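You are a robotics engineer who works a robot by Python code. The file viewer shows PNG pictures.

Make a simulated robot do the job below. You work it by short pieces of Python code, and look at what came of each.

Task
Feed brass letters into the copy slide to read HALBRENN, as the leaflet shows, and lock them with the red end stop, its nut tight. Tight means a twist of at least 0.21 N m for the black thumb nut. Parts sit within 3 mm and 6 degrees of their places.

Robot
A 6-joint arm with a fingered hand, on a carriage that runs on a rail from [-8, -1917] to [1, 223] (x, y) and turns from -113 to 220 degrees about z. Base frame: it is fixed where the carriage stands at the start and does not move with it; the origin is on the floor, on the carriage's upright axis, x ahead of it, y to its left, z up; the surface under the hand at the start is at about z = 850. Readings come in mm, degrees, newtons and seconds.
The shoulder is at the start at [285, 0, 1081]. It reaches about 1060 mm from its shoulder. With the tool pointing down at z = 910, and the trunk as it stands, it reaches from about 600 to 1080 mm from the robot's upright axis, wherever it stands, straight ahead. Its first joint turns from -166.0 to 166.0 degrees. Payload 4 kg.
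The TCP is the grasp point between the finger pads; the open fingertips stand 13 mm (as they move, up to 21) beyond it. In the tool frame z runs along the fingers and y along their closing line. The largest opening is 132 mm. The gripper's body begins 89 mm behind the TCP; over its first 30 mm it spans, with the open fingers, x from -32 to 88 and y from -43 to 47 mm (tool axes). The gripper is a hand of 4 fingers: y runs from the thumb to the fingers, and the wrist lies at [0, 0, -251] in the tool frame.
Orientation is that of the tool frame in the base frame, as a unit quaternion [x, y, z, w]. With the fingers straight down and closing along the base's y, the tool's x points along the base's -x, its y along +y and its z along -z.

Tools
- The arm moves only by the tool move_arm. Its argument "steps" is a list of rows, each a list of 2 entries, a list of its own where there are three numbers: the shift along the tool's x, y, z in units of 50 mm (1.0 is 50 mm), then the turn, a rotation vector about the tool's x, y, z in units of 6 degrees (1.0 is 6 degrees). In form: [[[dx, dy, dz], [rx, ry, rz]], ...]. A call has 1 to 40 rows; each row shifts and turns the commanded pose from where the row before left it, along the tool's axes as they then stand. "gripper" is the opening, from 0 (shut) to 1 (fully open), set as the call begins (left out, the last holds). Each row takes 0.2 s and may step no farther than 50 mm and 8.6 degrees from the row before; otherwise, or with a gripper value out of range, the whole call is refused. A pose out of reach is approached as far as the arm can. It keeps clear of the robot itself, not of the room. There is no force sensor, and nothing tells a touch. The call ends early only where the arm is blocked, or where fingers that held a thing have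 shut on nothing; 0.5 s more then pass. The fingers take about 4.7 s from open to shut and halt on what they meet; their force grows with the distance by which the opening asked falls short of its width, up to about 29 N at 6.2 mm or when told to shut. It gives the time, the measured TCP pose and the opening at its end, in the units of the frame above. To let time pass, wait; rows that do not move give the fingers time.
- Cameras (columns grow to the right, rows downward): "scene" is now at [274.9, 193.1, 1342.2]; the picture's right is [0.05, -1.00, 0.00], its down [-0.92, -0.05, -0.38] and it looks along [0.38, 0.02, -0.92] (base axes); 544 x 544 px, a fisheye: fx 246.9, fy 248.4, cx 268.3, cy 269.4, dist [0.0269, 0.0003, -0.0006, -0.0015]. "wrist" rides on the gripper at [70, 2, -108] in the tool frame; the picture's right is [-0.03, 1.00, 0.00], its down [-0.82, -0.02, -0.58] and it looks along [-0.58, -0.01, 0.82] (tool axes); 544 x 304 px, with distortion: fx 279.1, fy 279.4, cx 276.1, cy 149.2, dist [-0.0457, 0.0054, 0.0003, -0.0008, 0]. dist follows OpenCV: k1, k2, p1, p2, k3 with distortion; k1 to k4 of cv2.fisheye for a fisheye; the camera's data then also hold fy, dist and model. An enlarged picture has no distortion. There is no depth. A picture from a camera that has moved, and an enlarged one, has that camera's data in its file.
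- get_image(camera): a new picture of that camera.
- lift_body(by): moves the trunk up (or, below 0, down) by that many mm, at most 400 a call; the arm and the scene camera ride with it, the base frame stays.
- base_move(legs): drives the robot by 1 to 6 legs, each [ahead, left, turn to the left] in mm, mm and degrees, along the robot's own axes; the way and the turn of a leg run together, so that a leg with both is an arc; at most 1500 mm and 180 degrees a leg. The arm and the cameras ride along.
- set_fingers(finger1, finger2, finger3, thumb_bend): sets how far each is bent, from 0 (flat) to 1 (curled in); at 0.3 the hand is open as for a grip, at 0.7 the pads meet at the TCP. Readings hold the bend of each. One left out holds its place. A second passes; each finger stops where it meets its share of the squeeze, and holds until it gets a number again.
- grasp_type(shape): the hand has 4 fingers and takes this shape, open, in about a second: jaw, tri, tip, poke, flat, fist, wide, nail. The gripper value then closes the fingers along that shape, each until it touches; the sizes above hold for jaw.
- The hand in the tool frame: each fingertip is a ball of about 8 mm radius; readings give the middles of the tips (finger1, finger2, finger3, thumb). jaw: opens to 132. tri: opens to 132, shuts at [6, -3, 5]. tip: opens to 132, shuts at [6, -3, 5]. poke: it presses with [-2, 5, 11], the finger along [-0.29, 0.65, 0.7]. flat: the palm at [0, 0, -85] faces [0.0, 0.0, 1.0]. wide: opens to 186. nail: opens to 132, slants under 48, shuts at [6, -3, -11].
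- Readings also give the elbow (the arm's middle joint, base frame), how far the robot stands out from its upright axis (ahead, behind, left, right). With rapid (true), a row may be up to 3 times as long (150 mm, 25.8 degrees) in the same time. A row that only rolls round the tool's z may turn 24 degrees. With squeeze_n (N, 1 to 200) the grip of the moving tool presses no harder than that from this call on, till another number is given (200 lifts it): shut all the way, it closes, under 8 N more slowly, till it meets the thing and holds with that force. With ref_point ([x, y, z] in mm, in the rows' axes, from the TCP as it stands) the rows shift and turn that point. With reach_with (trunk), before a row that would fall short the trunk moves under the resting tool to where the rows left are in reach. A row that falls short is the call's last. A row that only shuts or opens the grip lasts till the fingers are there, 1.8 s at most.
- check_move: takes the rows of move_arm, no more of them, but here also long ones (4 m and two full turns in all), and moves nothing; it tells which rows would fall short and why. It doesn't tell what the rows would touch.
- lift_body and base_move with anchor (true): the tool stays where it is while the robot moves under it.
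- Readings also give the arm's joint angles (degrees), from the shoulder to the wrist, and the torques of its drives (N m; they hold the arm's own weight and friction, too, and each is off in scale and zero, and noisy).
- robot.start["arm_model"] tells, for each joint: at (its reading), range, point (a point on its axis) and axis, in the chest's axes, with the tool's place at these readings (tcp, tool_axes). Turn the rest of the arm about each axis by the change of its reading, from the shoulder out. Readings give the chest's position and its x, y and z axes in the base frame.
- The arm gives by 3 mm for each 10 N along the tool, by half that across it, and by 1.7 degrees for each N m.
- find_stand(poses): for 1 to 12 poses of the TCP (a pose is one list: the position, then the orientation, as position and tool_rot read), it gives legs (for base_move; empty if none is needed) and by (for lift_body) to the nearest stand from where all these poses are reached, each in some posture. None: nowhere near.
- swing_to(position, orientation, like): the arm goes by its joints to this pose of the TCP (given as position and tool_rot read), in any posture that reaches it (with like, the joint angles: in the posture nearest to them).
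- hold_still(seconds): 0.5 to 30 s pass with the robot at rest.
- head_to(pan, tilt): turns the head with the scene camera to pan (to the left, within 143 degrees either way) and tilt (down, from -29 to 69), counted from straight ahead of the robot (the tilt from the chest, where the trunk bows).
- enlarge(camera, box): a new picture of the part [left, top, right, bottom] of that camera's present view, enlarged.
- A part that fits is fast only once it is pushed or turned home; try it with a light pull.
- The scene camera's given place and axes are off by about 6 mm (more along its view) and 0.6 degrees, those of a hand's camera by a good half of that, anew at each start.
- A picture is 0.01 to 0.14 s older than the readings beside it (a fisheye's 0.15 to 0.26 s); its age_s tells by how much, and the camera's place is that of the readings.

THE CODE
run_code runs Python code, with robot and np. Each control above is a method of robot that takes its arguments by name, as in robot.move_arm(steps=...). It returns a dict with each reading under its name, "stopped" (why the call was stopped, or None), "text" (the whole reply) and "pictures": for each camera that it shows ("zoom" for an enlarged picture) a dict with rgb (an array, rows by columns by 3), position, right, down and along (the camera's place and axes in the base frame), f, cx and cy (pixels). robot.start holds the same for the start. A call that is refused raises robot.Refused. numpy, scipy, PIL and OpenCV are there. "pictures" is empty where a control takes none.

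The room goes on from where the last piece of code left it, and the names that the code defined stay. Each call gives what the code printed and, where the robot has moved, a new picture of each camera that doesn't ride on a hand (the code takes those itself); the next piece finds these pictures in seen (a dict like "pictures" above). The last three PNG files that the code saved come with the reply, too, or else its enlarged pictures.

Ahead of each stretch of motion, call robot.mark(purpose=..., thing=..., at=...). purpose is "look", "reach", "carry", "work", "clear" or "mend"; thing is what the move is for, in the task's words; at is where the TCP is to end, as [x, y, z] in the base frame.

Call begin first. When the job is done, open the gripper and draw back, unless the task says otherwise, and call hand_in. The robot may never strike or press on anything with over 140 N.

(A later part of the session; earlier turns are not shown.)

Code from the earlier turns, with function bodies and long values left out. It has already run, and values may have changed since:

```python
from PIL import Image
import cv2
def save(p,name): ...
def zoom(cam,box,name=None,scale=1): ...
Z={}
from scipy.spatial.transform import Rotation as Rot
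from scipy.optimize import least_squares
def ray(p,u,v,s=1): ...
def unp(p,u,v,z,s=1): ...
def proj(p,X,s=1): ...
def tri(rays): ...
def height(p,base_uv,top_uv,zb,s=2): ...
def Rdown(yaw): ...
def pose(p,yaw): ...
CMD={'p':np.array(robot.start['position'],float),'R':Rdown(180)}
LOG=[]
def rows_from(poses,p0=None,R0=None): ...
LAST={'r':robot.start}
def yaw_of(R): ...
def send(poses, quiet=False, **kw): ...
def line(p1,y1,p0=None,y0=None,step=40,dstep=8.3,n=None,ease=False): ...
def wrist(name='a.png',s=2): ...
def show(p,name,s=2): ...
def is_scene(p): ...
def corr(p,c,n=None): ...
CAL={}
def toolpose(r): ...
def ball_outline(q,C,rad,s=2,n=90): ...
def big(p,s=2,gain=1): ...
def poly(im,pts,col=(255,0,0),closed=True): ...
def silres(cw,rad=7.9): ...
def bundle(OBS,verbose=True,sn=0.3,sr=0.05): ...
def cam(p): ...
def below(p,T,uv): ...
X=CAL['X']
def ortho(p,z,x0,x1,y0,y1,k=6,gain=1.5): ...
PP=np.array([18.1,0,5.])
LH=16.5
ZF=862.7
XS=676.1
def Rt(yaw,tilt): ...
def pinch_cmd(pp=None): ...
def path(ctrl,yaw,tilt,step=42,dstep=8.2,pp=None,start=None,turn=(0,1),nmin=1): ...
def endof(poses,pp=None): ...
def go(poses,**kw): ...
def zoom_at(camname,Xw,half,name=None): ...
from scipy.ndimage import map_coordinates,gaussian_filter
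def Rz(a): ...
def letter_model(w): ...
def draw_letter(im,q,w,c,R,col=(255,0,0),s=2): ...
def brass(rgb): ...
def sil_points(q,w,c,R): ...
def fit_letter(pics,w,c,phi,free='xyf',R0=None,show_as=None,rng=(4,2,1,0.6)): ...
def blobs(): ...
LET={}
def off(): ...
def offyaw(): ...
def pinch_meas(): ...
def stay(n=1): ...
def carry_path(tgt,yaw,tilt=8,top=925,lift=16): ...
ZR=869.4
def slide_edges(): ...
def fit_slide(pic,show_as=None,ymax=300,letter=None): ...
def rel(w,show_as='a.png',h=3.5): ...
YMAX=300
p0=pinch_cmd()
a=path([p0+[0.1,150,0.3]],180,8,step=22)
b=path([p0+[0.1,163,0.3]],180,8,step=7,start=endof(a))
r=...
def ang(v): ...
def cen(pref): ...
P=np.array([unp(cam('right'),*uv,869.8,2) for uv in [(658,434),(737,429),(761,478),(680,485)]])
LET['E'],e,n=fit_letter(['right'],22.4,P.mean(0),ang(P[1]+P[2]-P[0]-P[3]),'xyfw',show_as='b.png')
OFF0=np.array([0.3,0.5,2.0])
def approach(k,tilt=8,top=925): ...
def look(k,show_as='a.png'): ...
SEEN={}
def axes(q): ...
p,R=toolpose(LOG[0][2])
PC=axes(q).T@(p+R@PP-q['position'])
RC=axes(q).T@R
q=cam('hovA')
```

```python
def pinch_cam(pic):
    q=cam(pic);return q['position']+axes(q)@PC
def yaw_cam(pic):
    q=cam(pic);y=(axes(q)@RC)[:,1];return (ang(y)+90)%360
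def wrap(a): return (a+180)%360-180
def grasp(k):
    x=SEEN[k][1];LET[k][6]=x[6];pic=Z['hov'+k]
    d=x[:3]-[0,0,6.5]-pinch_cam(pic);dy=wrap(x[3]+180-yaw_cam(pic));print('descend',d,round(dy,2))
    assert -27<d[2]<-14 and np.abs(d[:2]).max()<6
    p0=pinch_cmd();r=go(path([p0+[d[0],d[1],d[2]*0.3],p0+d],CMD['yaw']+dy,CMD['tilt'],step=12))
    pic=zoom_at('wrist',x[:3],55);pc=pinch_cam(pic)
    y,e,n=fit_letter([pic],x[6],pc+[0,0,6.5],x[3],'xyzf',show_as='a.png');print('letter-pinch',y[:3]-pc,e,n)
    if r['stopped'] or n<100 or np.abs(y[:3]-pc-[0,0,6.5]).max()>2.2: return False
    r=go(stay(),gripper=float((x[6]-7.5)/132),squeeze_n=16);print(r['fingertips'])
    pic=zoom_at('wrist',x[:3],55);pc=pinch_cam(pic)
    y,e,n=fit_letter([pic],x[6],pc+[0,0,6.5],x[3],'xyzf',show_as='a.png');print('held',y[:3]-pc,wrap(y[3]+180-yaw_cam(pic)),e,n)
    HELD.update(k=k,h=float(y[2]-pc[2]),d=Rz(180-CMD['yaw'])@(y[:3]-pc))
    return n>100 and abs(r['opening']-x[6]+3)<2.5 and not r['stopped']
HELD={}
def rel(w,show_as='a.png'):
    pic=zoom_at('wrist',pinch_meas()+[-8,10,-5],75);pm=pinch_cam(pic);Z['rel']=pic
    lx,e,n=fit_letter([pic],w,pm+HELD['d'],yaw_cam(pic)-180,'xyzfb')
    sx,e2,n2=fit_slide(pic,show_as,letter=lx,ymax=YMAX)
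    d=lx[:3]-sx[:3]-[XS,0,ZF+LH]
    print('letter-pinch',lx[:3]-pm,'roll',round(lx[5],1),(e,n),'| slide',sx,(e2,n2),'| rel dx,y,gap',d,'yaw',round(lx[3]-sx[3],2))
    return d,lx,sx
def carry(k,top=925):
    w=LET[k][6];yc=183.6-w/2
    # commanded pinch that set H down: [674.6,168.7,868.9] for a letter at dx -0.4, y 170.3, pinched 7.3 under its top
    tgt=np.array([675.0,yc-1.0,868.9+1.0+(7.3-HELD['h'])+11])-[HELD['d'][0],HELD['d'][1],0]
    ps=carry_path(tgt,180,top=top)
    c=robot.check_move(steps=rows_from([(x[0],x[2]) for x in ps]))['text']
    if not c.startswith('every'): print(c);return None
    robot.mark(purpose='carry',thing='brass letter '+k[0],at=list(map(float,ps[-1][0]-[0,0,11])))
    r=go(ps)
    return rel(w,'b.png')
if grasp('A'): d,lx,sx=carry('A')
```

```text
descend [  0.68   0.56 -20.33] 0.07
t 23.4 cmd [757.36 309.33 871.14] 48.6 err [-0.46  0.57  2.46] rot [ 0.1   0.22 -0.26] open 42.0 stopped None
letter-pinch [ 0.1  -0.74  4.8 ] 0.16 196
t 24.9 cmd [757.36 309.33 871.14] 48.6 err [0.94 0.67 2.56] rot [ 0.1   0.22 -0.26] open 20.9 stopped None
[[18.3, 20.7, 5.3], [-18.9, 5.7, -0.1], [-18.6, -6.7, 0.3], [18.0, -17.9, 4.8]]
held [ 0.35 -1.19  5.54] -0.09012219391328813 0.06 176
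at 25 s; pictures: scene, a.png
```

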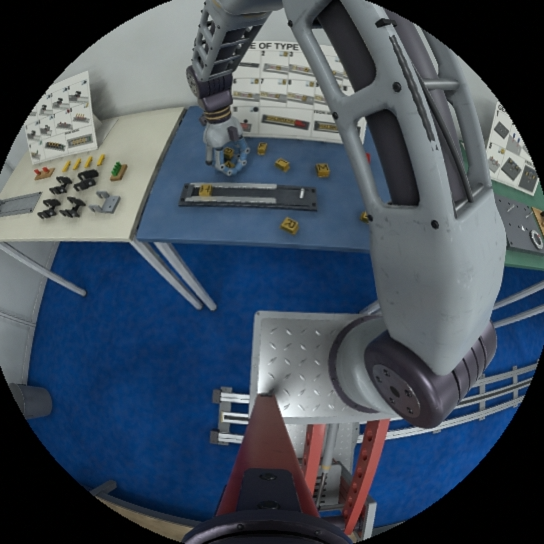

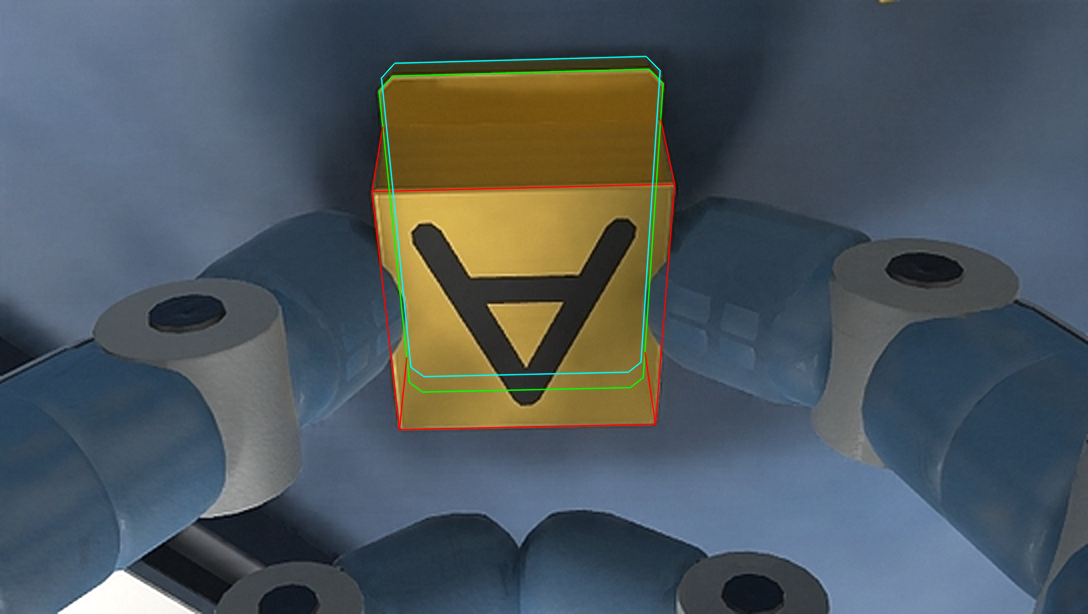

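```python
def grasp(k):
    x=SEEN[k][1];LET[k][6]=x[6];pic=Z['hov'+k]
    d=x[:3]-[0,0,6.8]-pinch_cam(pic);dy=wrap(x[3]+180-yaw_cam(pic));print('descend',d,round(dy,2))
    assert -27<d[2]<-14 and np.abs(d[:2]).max()<6
    p0=pinch_cmd();r=go(path([p0+[d[0],d[1],d[2]*0.3],p0+d],CMD['yaw']+dy,CMD['tilt'],step=12))
    pic=zoom_at('wrist',x[:3],55);pc=pinch_cam(pic)
    y,e,n=fit_letter([pic],x[6],pc+[0,0,6.5],x[3],'xyzf',show_as='a.png');print('letter-pinch',y[:3]-pc,e,n)
    if r['stopped'] or n<100 or np.abs(y[:3]-pc-[0,0,6.8]).max()>2.4: return False
    return close_on(k)
def close_on(k):
    x=SEEN[k][1]
    r=go(stay(),gripper=float((x[6]-7.5)/132),squeeze_n=16);print(r['fingertips'])
    pic=zoom_at('wrist',x[:3],55);pc=pinch_cam(pic)
    y,e,n=fit_letter([pic],x[6],pc+[0,0,6.5],x[3],'xyzf',show_as='a.png');print('held',y[:3]-pc,wrap(y[3]+180-yaw_cam(pic)),e,n)
    HELD.update(k=k,h=float(y[2]-pc[2]),d=Rz(180-CMD['yaw'])@(y[:3]-pc))
    gap=r['fingertips'][0][1]-r['fingertips'][3][1]
    return n>100 and 7<gap-x[6]<14.5 and not r['stopped']
d,lx,sx=carry('A')
Z['s']=zoom_at('scene',[XS,165,875],60,'c.png')
```

```text
t 29.4 cmd [691.57 167.33 890.13] 180.0 err [-0.47  2.17  7.97] rot [ 0.68 -0.15  0.16] open 20.5 stopped None
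letter-pinch [-1.59  4.74 -5.61] roll -27.1 (0.32, 19) | slide [-0.13  0.16 -1.76 -0.17] (0.23, 128) | rel dx,y,gap [ -2.42 174.58   5.13] yaw -5.45
at 29 s; pictures: scene, b.png, c.png
```

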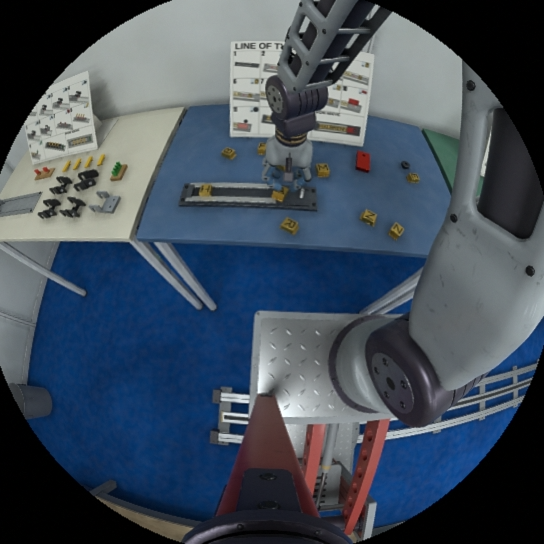

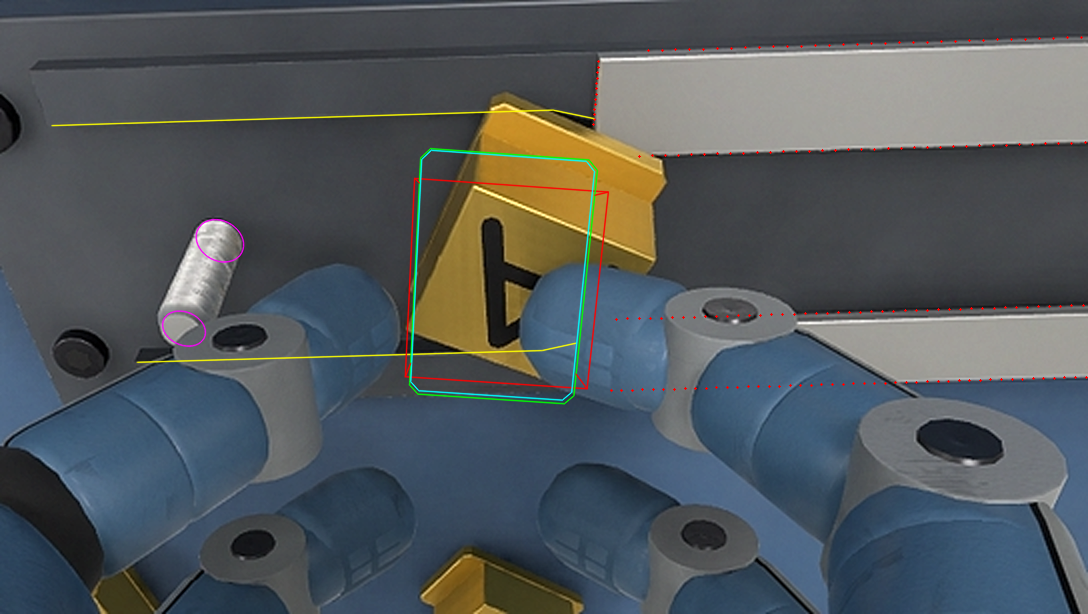

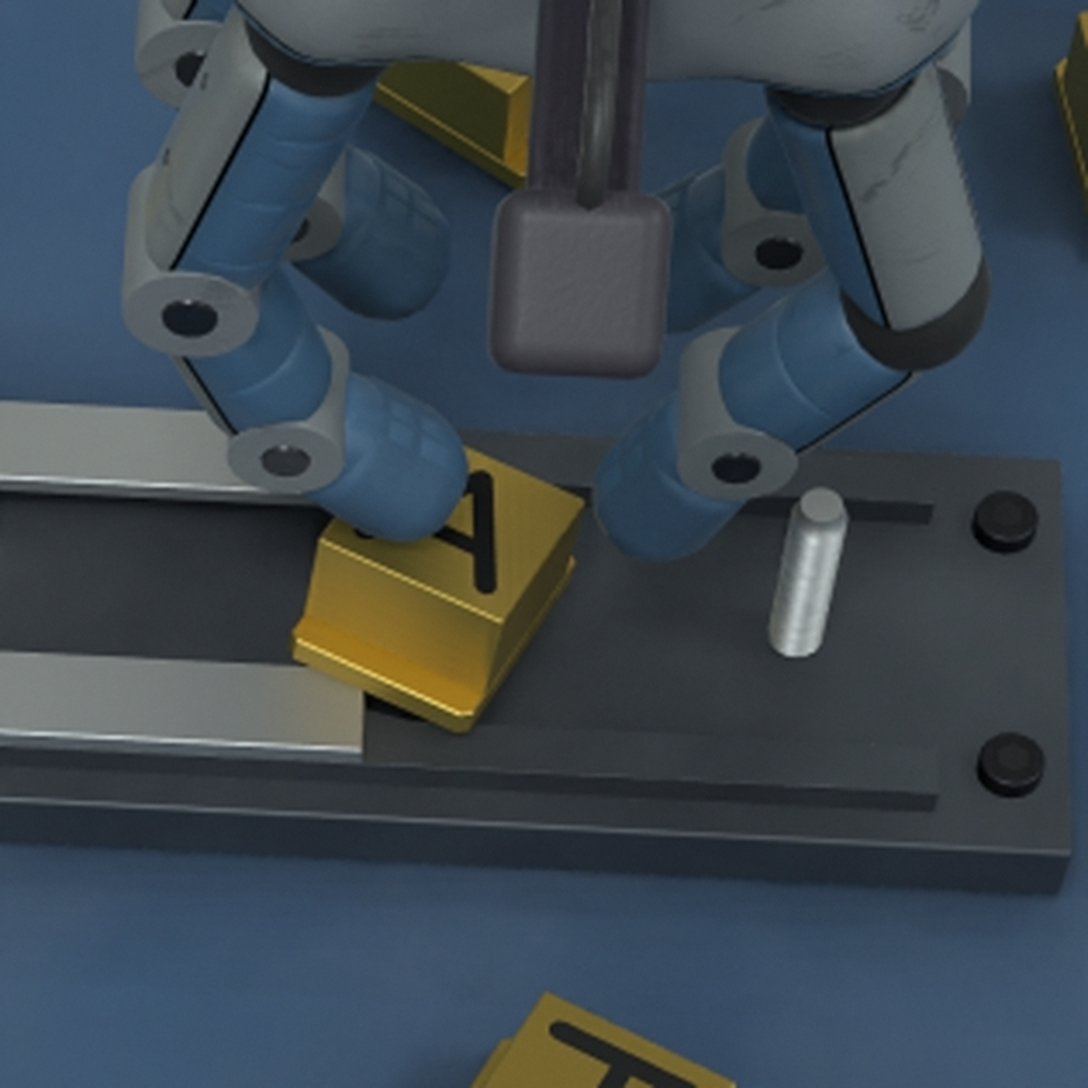

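```python
print(LAST['r']['text'])
robot.mark(purpose='mend',thing='brass letter A',at=[692,168,905])
r=go(path([pinch_cmd()+[0,1,15]],180,8,step=8));print(r['fingertips'])
Z['wA']=zoom_at('wrist',[XS-3,178,878],60,'a.png');Z['sA']=zoom_at('scene',[XS,178,875],45,'b.png')
```

```text
time: 29.4
position: [691.1, 169.5, 898.1]
tool_rot: [-0.001, 0.997, 0.006, 0.071]
opening: 20.5
shape: tip
bend: [0.67, 0.64, 0.64, 0.64]
fingertips: [[18.5, 15.8, 3.2], [-18.0, 17.6, 5.2], [-18.5, -18.5, 5.8], [18.0, -17.9, 4.8]]
joint angles: [-24.1, 22.0, 0.0, 130.0, -7.5, 20.5, -59.1]
joint torques: [1.38, -9.63, 0.95, -1.05, -0.45, 1.05, 0.0]
elbow: [463.9, 79.5, 1456.1]
joints allow a turn about the tool's z of: [230.0, -110.0]
trunk travel left (down, up): [-397.0, 232.0]
robot x, y, heading: [2.7, -3.1, -0.0]
stands out: [722.0, 300.0, 454.0, 2147.0]
chest position: [283.9, -0.0, 1082.5]
chest axes: [[1.0, 0.0001, 0.0003], [-0.0001, 1.0, 0.0], [-0.0003, 0.0, 1.0]]
head pan, tilt: [2.9, 67.4]
t 30.3 cmd [691.57 168.33 905.13] 180.0 err [-2.27  1.27  2.47] rot [-0.12 -0.02  0.11] open 19.7 stopped None
[[18.7, 22.1, 7.0], [-18.0, 17.6, 5.2], [-18.5, -18.5, 5.8], [18.0, -17.9, 4.8]]
at 30 s; pictures: scene, a.png, b.png
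```

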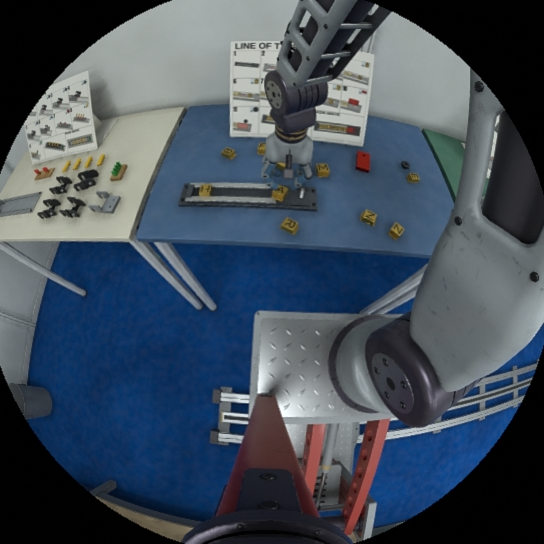

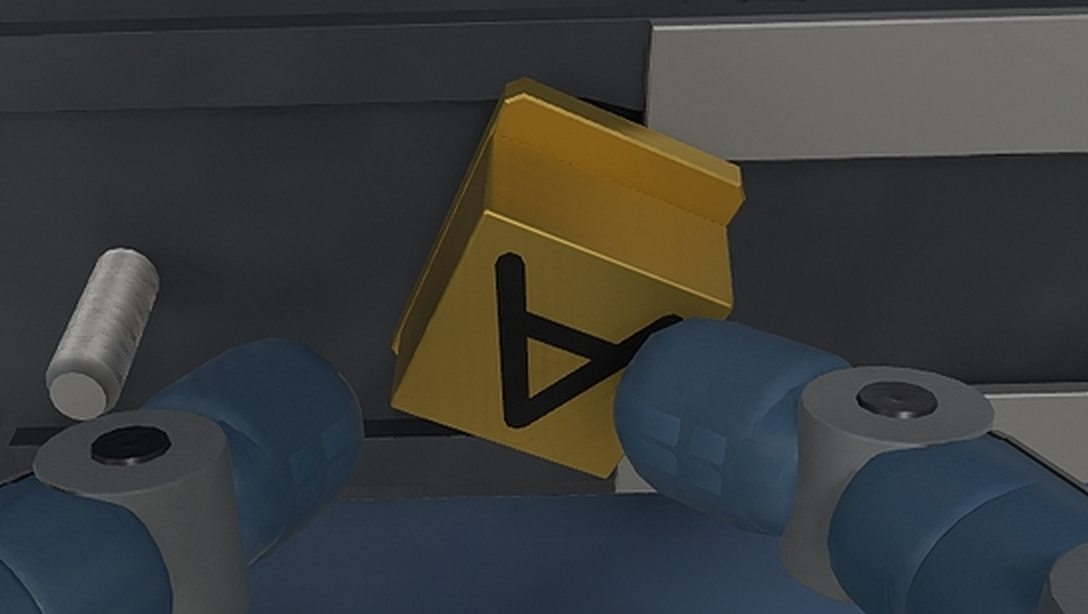

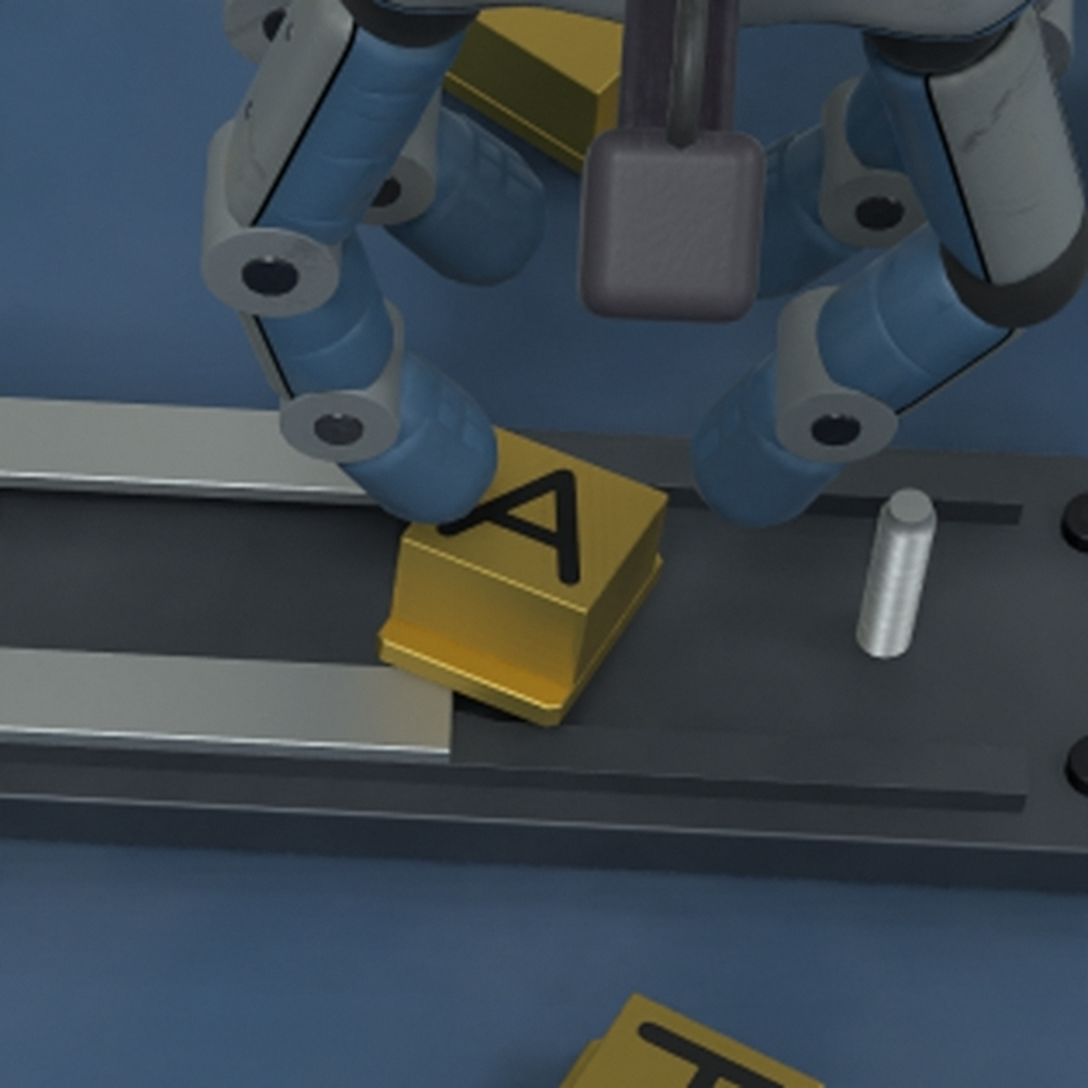

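```python
w=LET['A'][6];t,m,f1,f2=letter_model(w)
Pw=np.array([t[2],t[3],t[0],t[1],f1[4],f1[5],f1[3],f2[4],f2[5],m[2],m[3]]);Uw=np.array([(486,211),(733,307),(609,478),(391,406),(523,94),(742,184),(506,101),(523,78),(739,167),(494,133),(728,224)])
Rof=lambda x:Rot.from_rotvec(np.radians([x[4],x[5],0])).as_matrix()@Rz(x[3])
q=cam('wA');s=least_squares(lambda x:(proj(q,x[:3]+Pw@Rof(x).T,2)-Uw).ravel(),[676,178,884,-25,0,0]);xa=s.x;print(xa,np.abs(s.fun).max())
sx=fit_slide('wA','a.png',letter=np.r_[xa,w]);print(sx);print('pinch',pinch_cam('wA'))
print(xa[:3]+f2@Rof(xa).T-sx[0][:3])
```

```text
[675.87 179.21 883.08 -22.9    4.64  11.63] 2.927909387419504
(array([-0.37,  0.81, -1.04, -0.02]), 0.14, 50)
pinch [673.48 169.8  897.71]
[[695.8  183.87 863.63]
 [685.91 160.42 863.74]
 [683.97 159.61 864.07]
 [650.8  173.64 872.07]
 [650.03 175.59 872.39]
 [659.93 199.04 872.28]
 [661.86 199.85 871.95]
 [695.03 185.82 863.95]]
at 30 s; pictures: a.png
```

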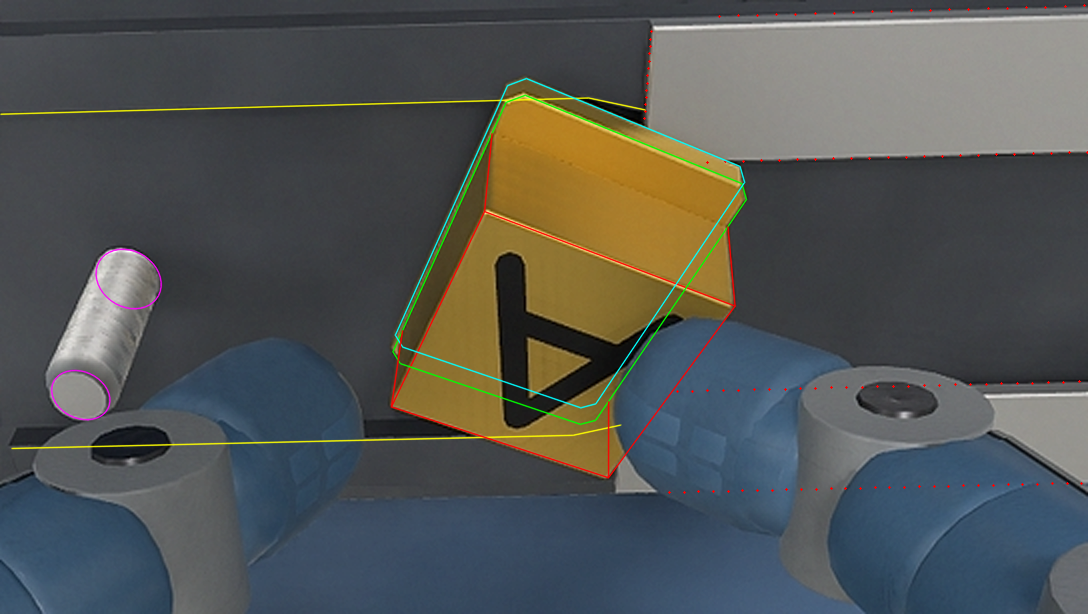

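```python
T=xa[:3]+Rof(xa)@[0,0,-7.3];d=T-pinch_cam('wA');print(d)
p0=pinch_cmd();a=path([p0+[d[0],d[1],0]],157.3,2,nmin=5);b=path([p0+d],157.3,2,step=8,start=endof(a))
robot.mark(purpose='mend',thing='brass letter A',at=list(map(float,b[-1][0])))
r=go(a+b,gripper=40/132);print(r['fingertips'])
pic=zoom_at('wrist',xa[:3],55,'a.png');Z['wA2']=pic;print(pinch_cam(pic))
Z['sA']=zoom_at('scene',[XS,178,875],45,'b.png')
```

```text
[  0.92  10.   -21.76]
t 32.4 cmd [691.78 171.41 881.54] 157.3 err [-0.98 -0.91  1.86] rot [ 0.07  0.11 -0.03] open 38.5 stopped None
[[17.9, 28.1, 6.3], [-18.0, 28.2, 5.3], [-17.8, -27.9, 5.4], [17.8, -28.5, 4.7]]
[675.5  179.27 875.86]
at 32 s; pictures: scene, a.png, b.png
```

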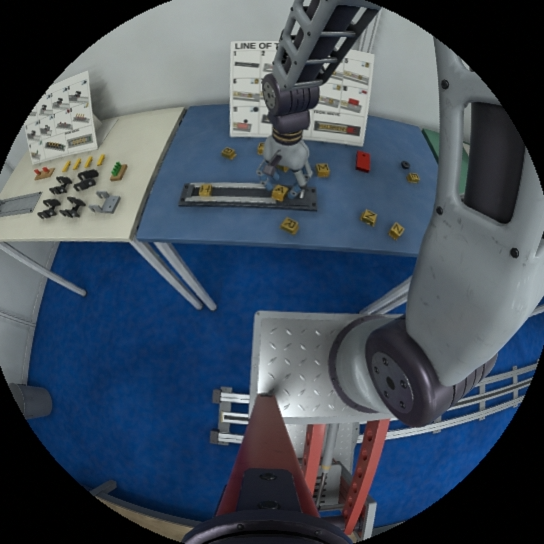

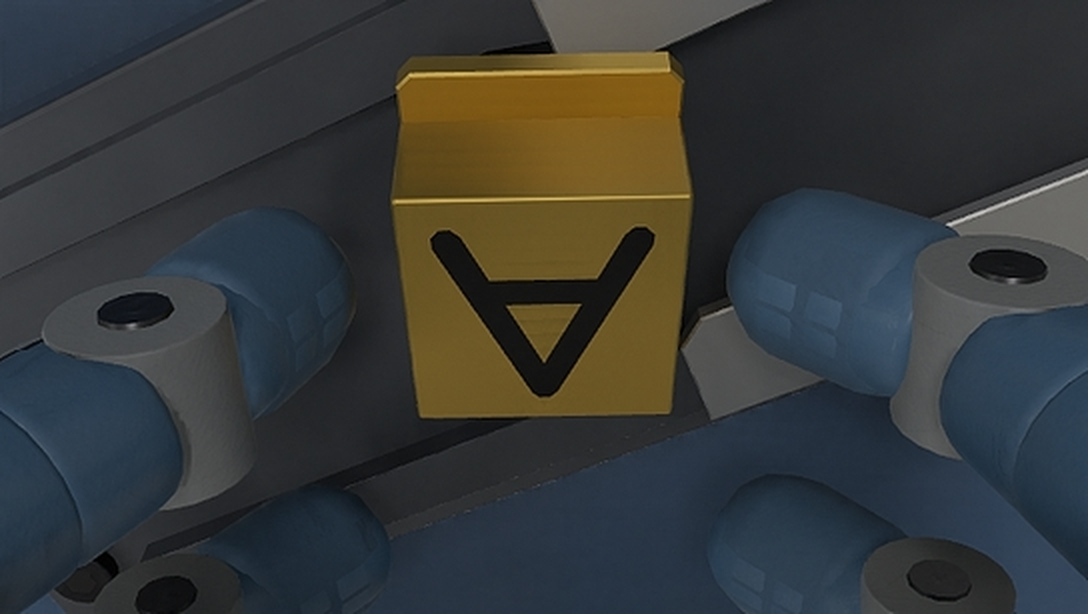

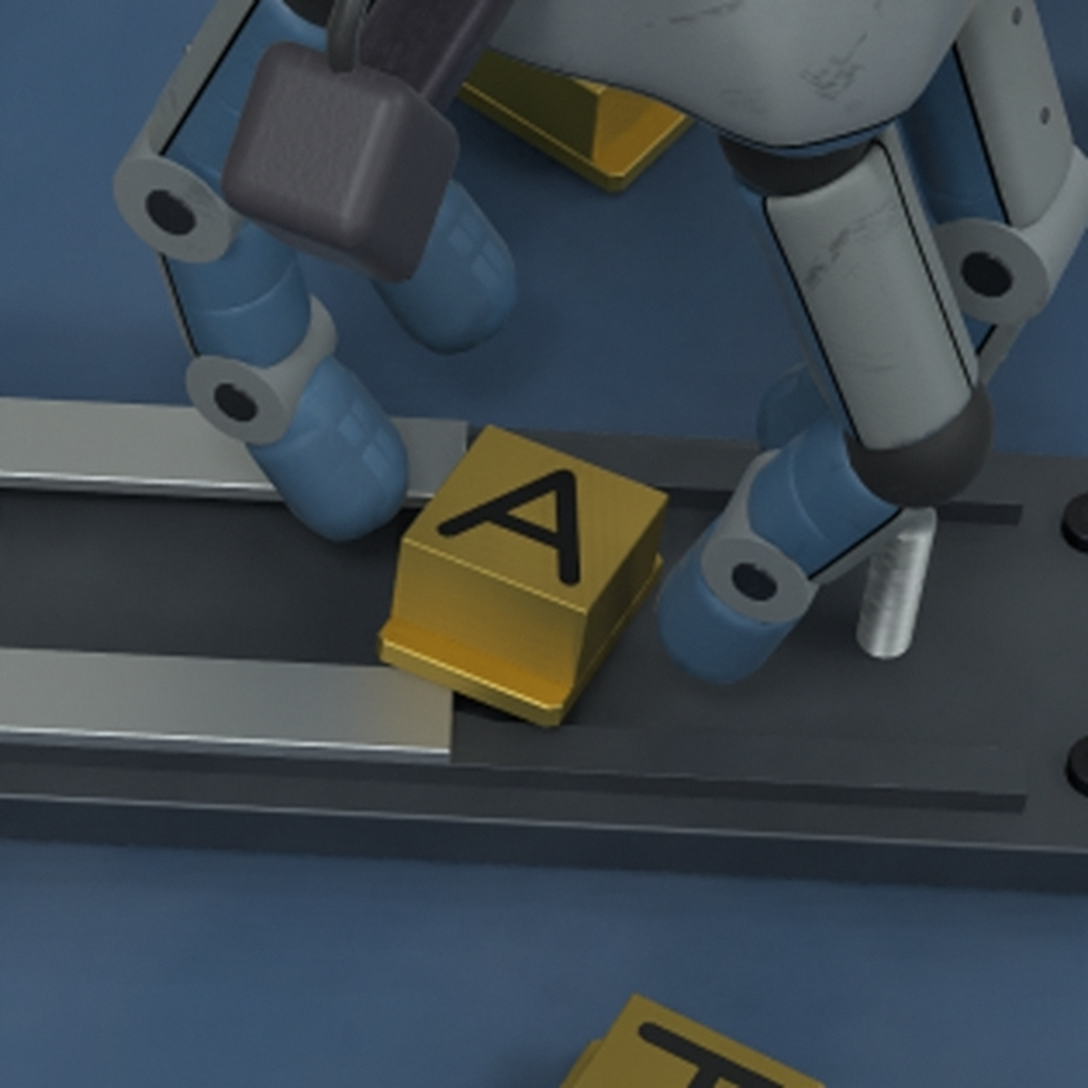

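```python
r=go(stay(),gripper=0,squeeze_n=18);print(r['fingertips'])
pic=zoom_at('wrist',xa[:3],55,'a.png')
gap=r['fingertips'][0][1]-r['fingertips'][3][1]
if 34<gap<43 and not r['stopped']:
    HELD.update(k='A',h=7.3,d=np.array([0,0.5,7.3]))
    p0=pinch_cmd();a=path([p0+[0,-2,6]],157.3,4,step=6);b=path([[675,168.2,880.5]],180,14.5,start=endof(a),dstep=6)
    r=go(a+b);print(r['fingertips'])
    d,lx,sx=rel(w,'b.png');Z['s']=zoom_at('scene',[XS,165,875],60,'c.png')
```

```text
t 34.4 cmd [691.78 171.41 881.54] 157.3 err [-1.08 -0.91  1.46] rot [ 0.05  0.   -0.03] open 16.5 stopped None
[[18.1, 19.8, 4.6], [-18.1, 6.0, 3.7], [-18.1, -4.1, 5.0], [17.8, -20.0, 3.2]]
t 36.3 cmd [691.27 168.2  889.87] 180.0 err [-1.77  0.2   0.93] rot [ 0.21 -0.09  0.14] open 16.5 stopped None
[[18.1, 19.8, 4.6], [-18.1, 6.0, 3.7], [-18.1, -4.1, 5.0], [17.8, -18.9, 4.1]]
letter-pinch [-0.63 -0.15  7.56] roll -1.4 (0.03, 134) | slide [ 2.06  1.25 -4.1  -1.12] (0.59, 111) | rel dx,y,gap [ -4.09 168.36  14.04] yaw 0.68
at 36 s; pictures: scene, a.png, b.png, c.png
```

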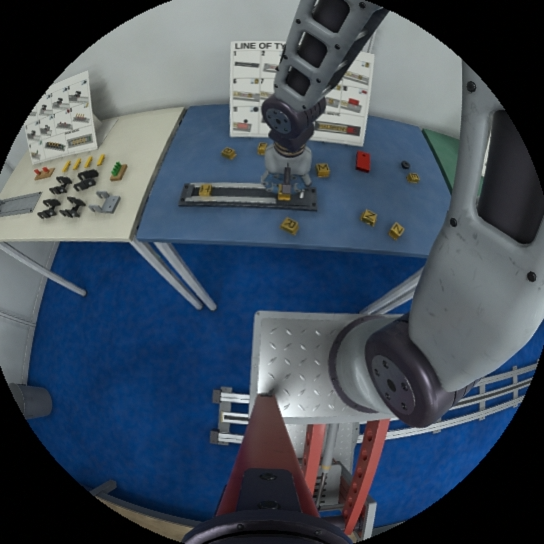

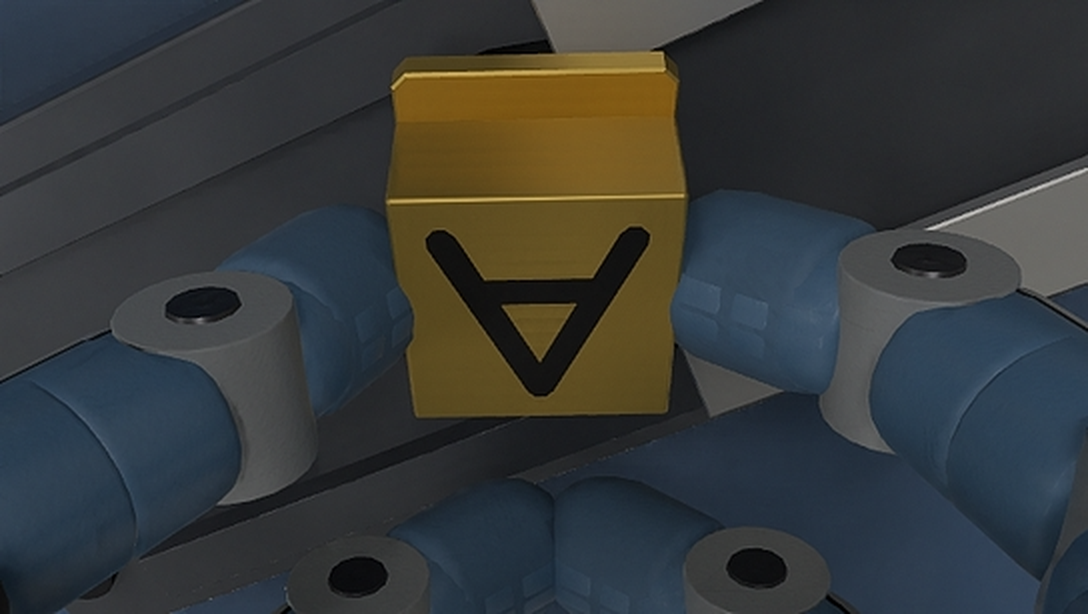

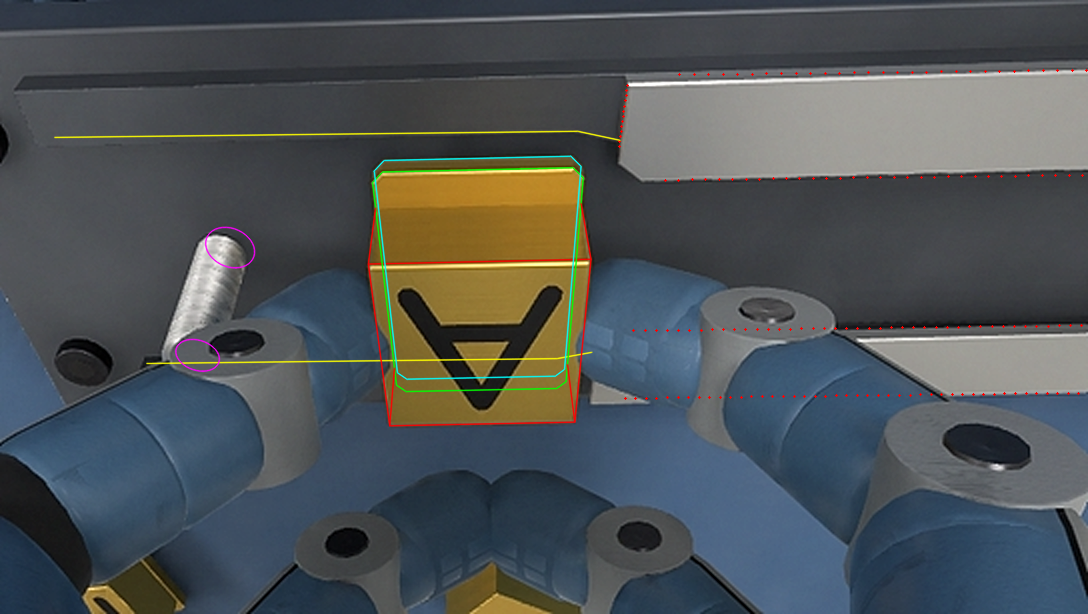

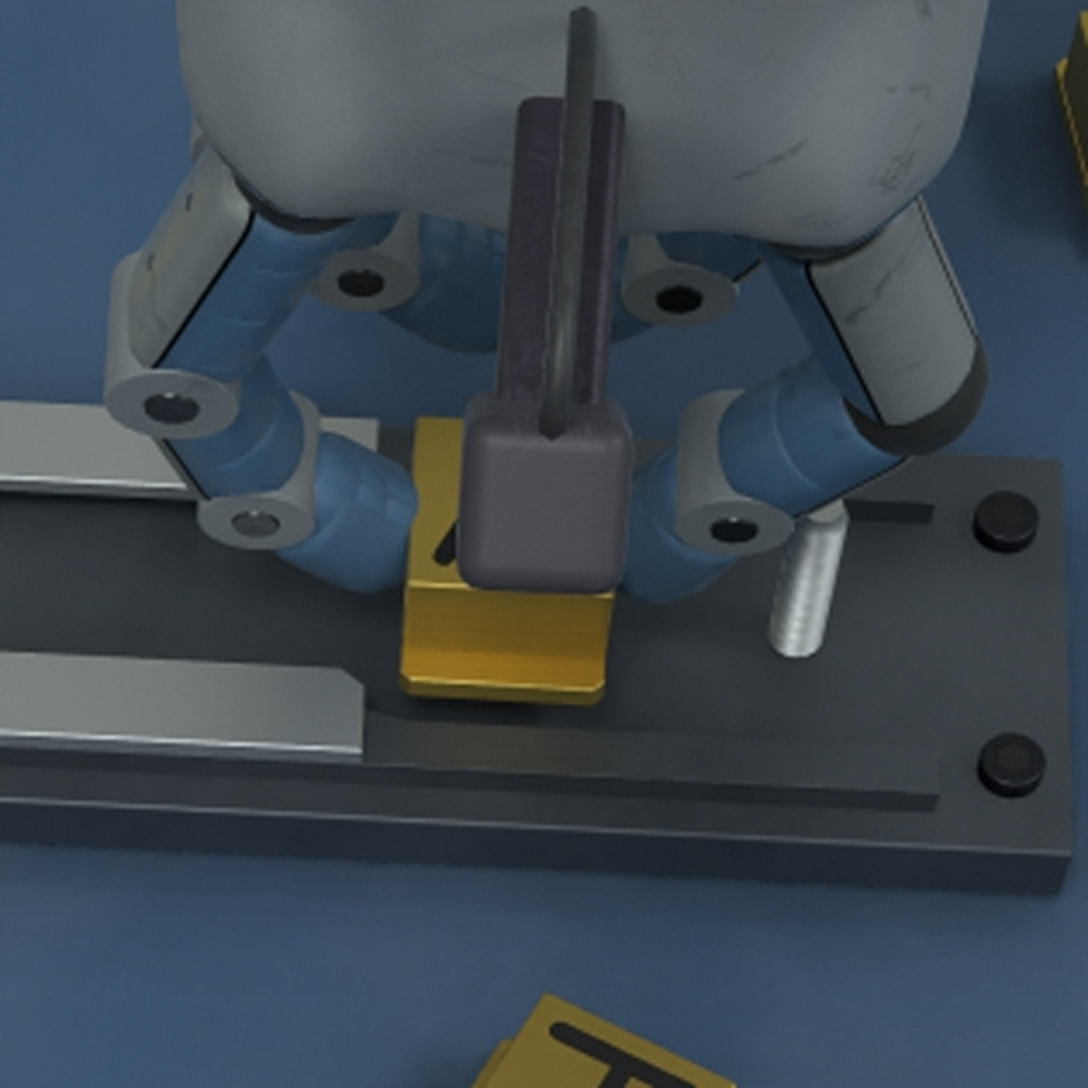

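```python
def slide_edges():
    E=[]
    for y in np.arange(194,300,1.5):
        E+=[([646.2,y,ZR-0.4],[-1,0,0]),([660.55,y,ZR],[1,0,0]),([691.65,y,ZR-0.4],[-1,0,0]),([706.0,y,ZR],[1,0,0])]
    for x in np.r_[np.arange(647.5,656.6,0.5),np.arange(696,705,0.5)]: E.append(([x,189,ZR],[0,-1,0]))
    return np.array([e[0] for e in E]),np.array([e[1] for e in E],float)
def fit_slide(pic,show_as=None,ymax=300,letter=None,x0=(0,0.5,-1.8,0)):
    q=cam(pic);G=gaussian_filter(q['rgb'][...,0].astype(float),0.6);M=gaussian_filter(brass(q['rgb']),0.8)
    P,N=slide_edges();k=P[:,1]<ymax;P,N=P[k],N[k]
    x=np.array(x0,float);c=np.array([XS,189,ZR])
    T=lambda x,P:(P-c)@Rz(x[3]).T+c+x[:3]
    for rg in (4,2,1,0.6):
        sc=q['f']/((c-q['position'])@q['along']);ts=np.arange(-rg*sc,rg*sc,0.2);D=[]
        for p,n3 in zip(P,N):
            uv=proj(q,T(x,p));t=proj(q,T(x,p+np.cross(n3,[0,0,1])))-uv;n=np.array([t[1],-t[0]]);n/=np.linalg.norm(n)
            if n@(proj(q,T(x,p+n3))-uv)<0:n=-n
            L=uv+np.outer(ts,n)
            if L.min()<3 or L[:,0].max()>G.shape[1]-4 or L[:,1].max()>G.shape[0]-4: continue
            s=lambda I,d:map_coordinates(I,(L+d*n).T[::-1],order=1)
            g=(s(G,-0.8)-s(G,0.8))*(np.abs(s(M,-2.5)-0.03)<0.08)*(s(G,4)<75)*(s(G,-4)>85)
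            j=g.argmax()
            if g[j]>14: D.append((p,L[j],n))
        Pp,U,Nn=map(np.array,zip(*D))
        pri=lambda x:np.tile((x-x0)*[.03,.03,.08,.5],10)
        s=least_squares(lambda x:np.r_[((proj(q,T(x,Pp))-U)*Nn).sum(1),pri(x)],x,loss='cauchy',f_scale=rg*0.6);x=s.x
    if show_as:
        im=big(q,2,1.4)
        for u in proj(q,T(x,P),2): cv2.circle(im,tuple(np.round(u).astype(int).tolist()),1,(255,0,0),-1)
        for sx in (-1,1): poly(im,proj(q,T(x,np.array([[XS+sx*21.95,107,866.8],[XS+sx*21.95,182.7,866.8],[XS+sx*20.5,189,866.8]])),2),(255,255,0),False)
        t=np.linspace(0,6.3,40)
        for z,rr in ((ZF,4),(889.5,3.1)): poly(im,proj(q,T(x,np.c_[XS+rr*np.cos(t),126.7+rr*np.sin(t),t*0+z]),2),(255,0,255))
        if letter is not None: draw_letter(im,q,letter[6],letter[:3],Rof(letter))
        Image.fromarray(im).save(show_as)
    return x,round(float(np.median(np.abs(s.fun[:len(D)]))),2),len(D)
print(fit_slide('w6'),fit_slide('wA'))
d,lx,sx=rel(w,'b.png')
```

```text
(array([ 0.15,  0.38, -2.94, -0.15]), 0.23, 158) (array([ 0.38,  0.76, -3.14, -0.11]), 0.14, 86)
letter-pinch [-0.66 -0.16  7.58] roll -1.5 (0.06, 134) | slide [ 0.61  0.73 -1.23 -0.2 ] (0.27, 153) | rel dx,y,gap [ -2.68 168.87  11.19] yaw -0.25
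at 36 s; pictures: b.png
```

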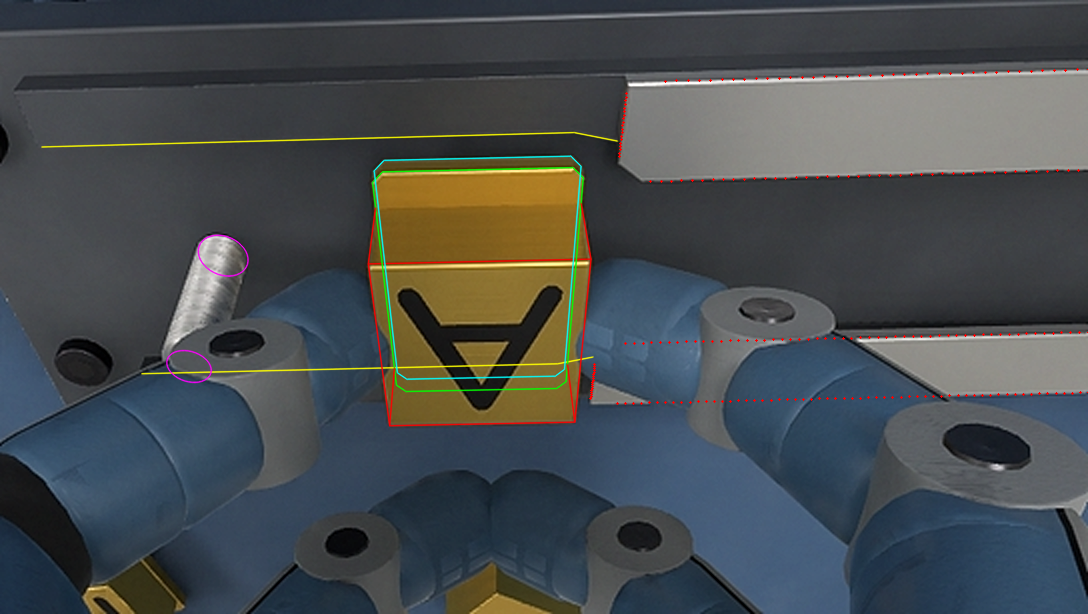

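```python
def setdown(k,d,lx,sx,lead=184.6):
    w=LET[k][6];dx=-(d[0]-np.radians(lx[5])*15);dy=lead-w/2-d[1];dz=-(d[2]+0.3)
    assert abs(dx)<4 and abs(dy)<4 and -17<dz<-6,(dx,dy,dz)
    p0=pinch_cmd();ps=path([p0+[dx,dy,dz*0.25],p0+[dx,dy,dz*0.6],p0+[dx,dy,dz]],CMD['yaw']-(lx[3]-sx[3]),CMD['tilt']+0.7*lx[5],step=5)
    robot.mark(purpose='carry',thing='brass letter '+k[0],at=list(map(float,ps[-1][0])))
    r=go(ps);print('cmd pinch',pinch_cmd(),r['fingertips'])
    return rel(w,'a.png')
def feed(k,d,yend):
    p0=pinch_cmd();L=yend-d[1]+1.2;dx=-d[0]*0.7;y,t=CMD['yaw'],CMD['tilt']
    ps=path([p0+[dx,min(24,L),0]],y,t,step=6)
    if L>40: ps+=path([p0+[dx,L-14,0.5*L/160]],y,t,step=20,start=endof(ps))
    if L>24: ps+=path([p0+[dx,L,0.6*L/160]],y,t,step=7,start=endof(ps))
    robot.mark(purpose='work',thing='brass letter '+k[0],at=list(map(float,ps[-1][0])))
    r=go(ps);print(r['fingertips'],r['joint torques'])
    Z['fed']=zoom_at('wrist',pinch_meas()+[-8,25,-5],90,'b.png')
    return r
d,lx,sx=setdown('A',d,lx,sx)
if abs(d[0])<1.6 and d[2]<1.6 and abs(lx[5])<3:
    r=feed('A',d,334.8);Z['s']=zoom_at('scene',[XS,360,875],60,'c.png')
```

```text
t 37.2 cmd [693.73 169.78 878.09] 180.3 err [-0.63  0.92  2.91] rot [ 0.23 -0.08 -0.23] open 16.9 stopped None
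cmd pinch [677.29 169.7  869.01] [[18.1, 19.8, 4.6], [-18.1, 6.0, 3.7], [-18.1, -4.1, 5.0], [17.8, -18.9, 4.1]]
letter-pinch [-1.01 -0.04  8.49] roll -2.2 (0.22, 131) | slide [-0.07 -1.65 -1.31 -0.2 ] (0.24, 148) | rel dx,y,gap [  0.34 170.92   1.37] yaw -0.22
t 40.3 cmd [693.49 334.85 878.71] 180.3 err [-1.09 -0.45  2.89] rot [ 0.1  -0.08 -0.13] open 17.0 stopped None
[[18.0, 19.2, 4.3], [-18.1, 6.0, 3.7], [-18.1, -4.1, 5.0], [17.8, -18.9, 4.1]] [-0.67, -19.41, 1.01, -6.12, -0.24, -0.26, 0.16]
at 40 s; pictures: scene, a.png, b.png, c.png
```

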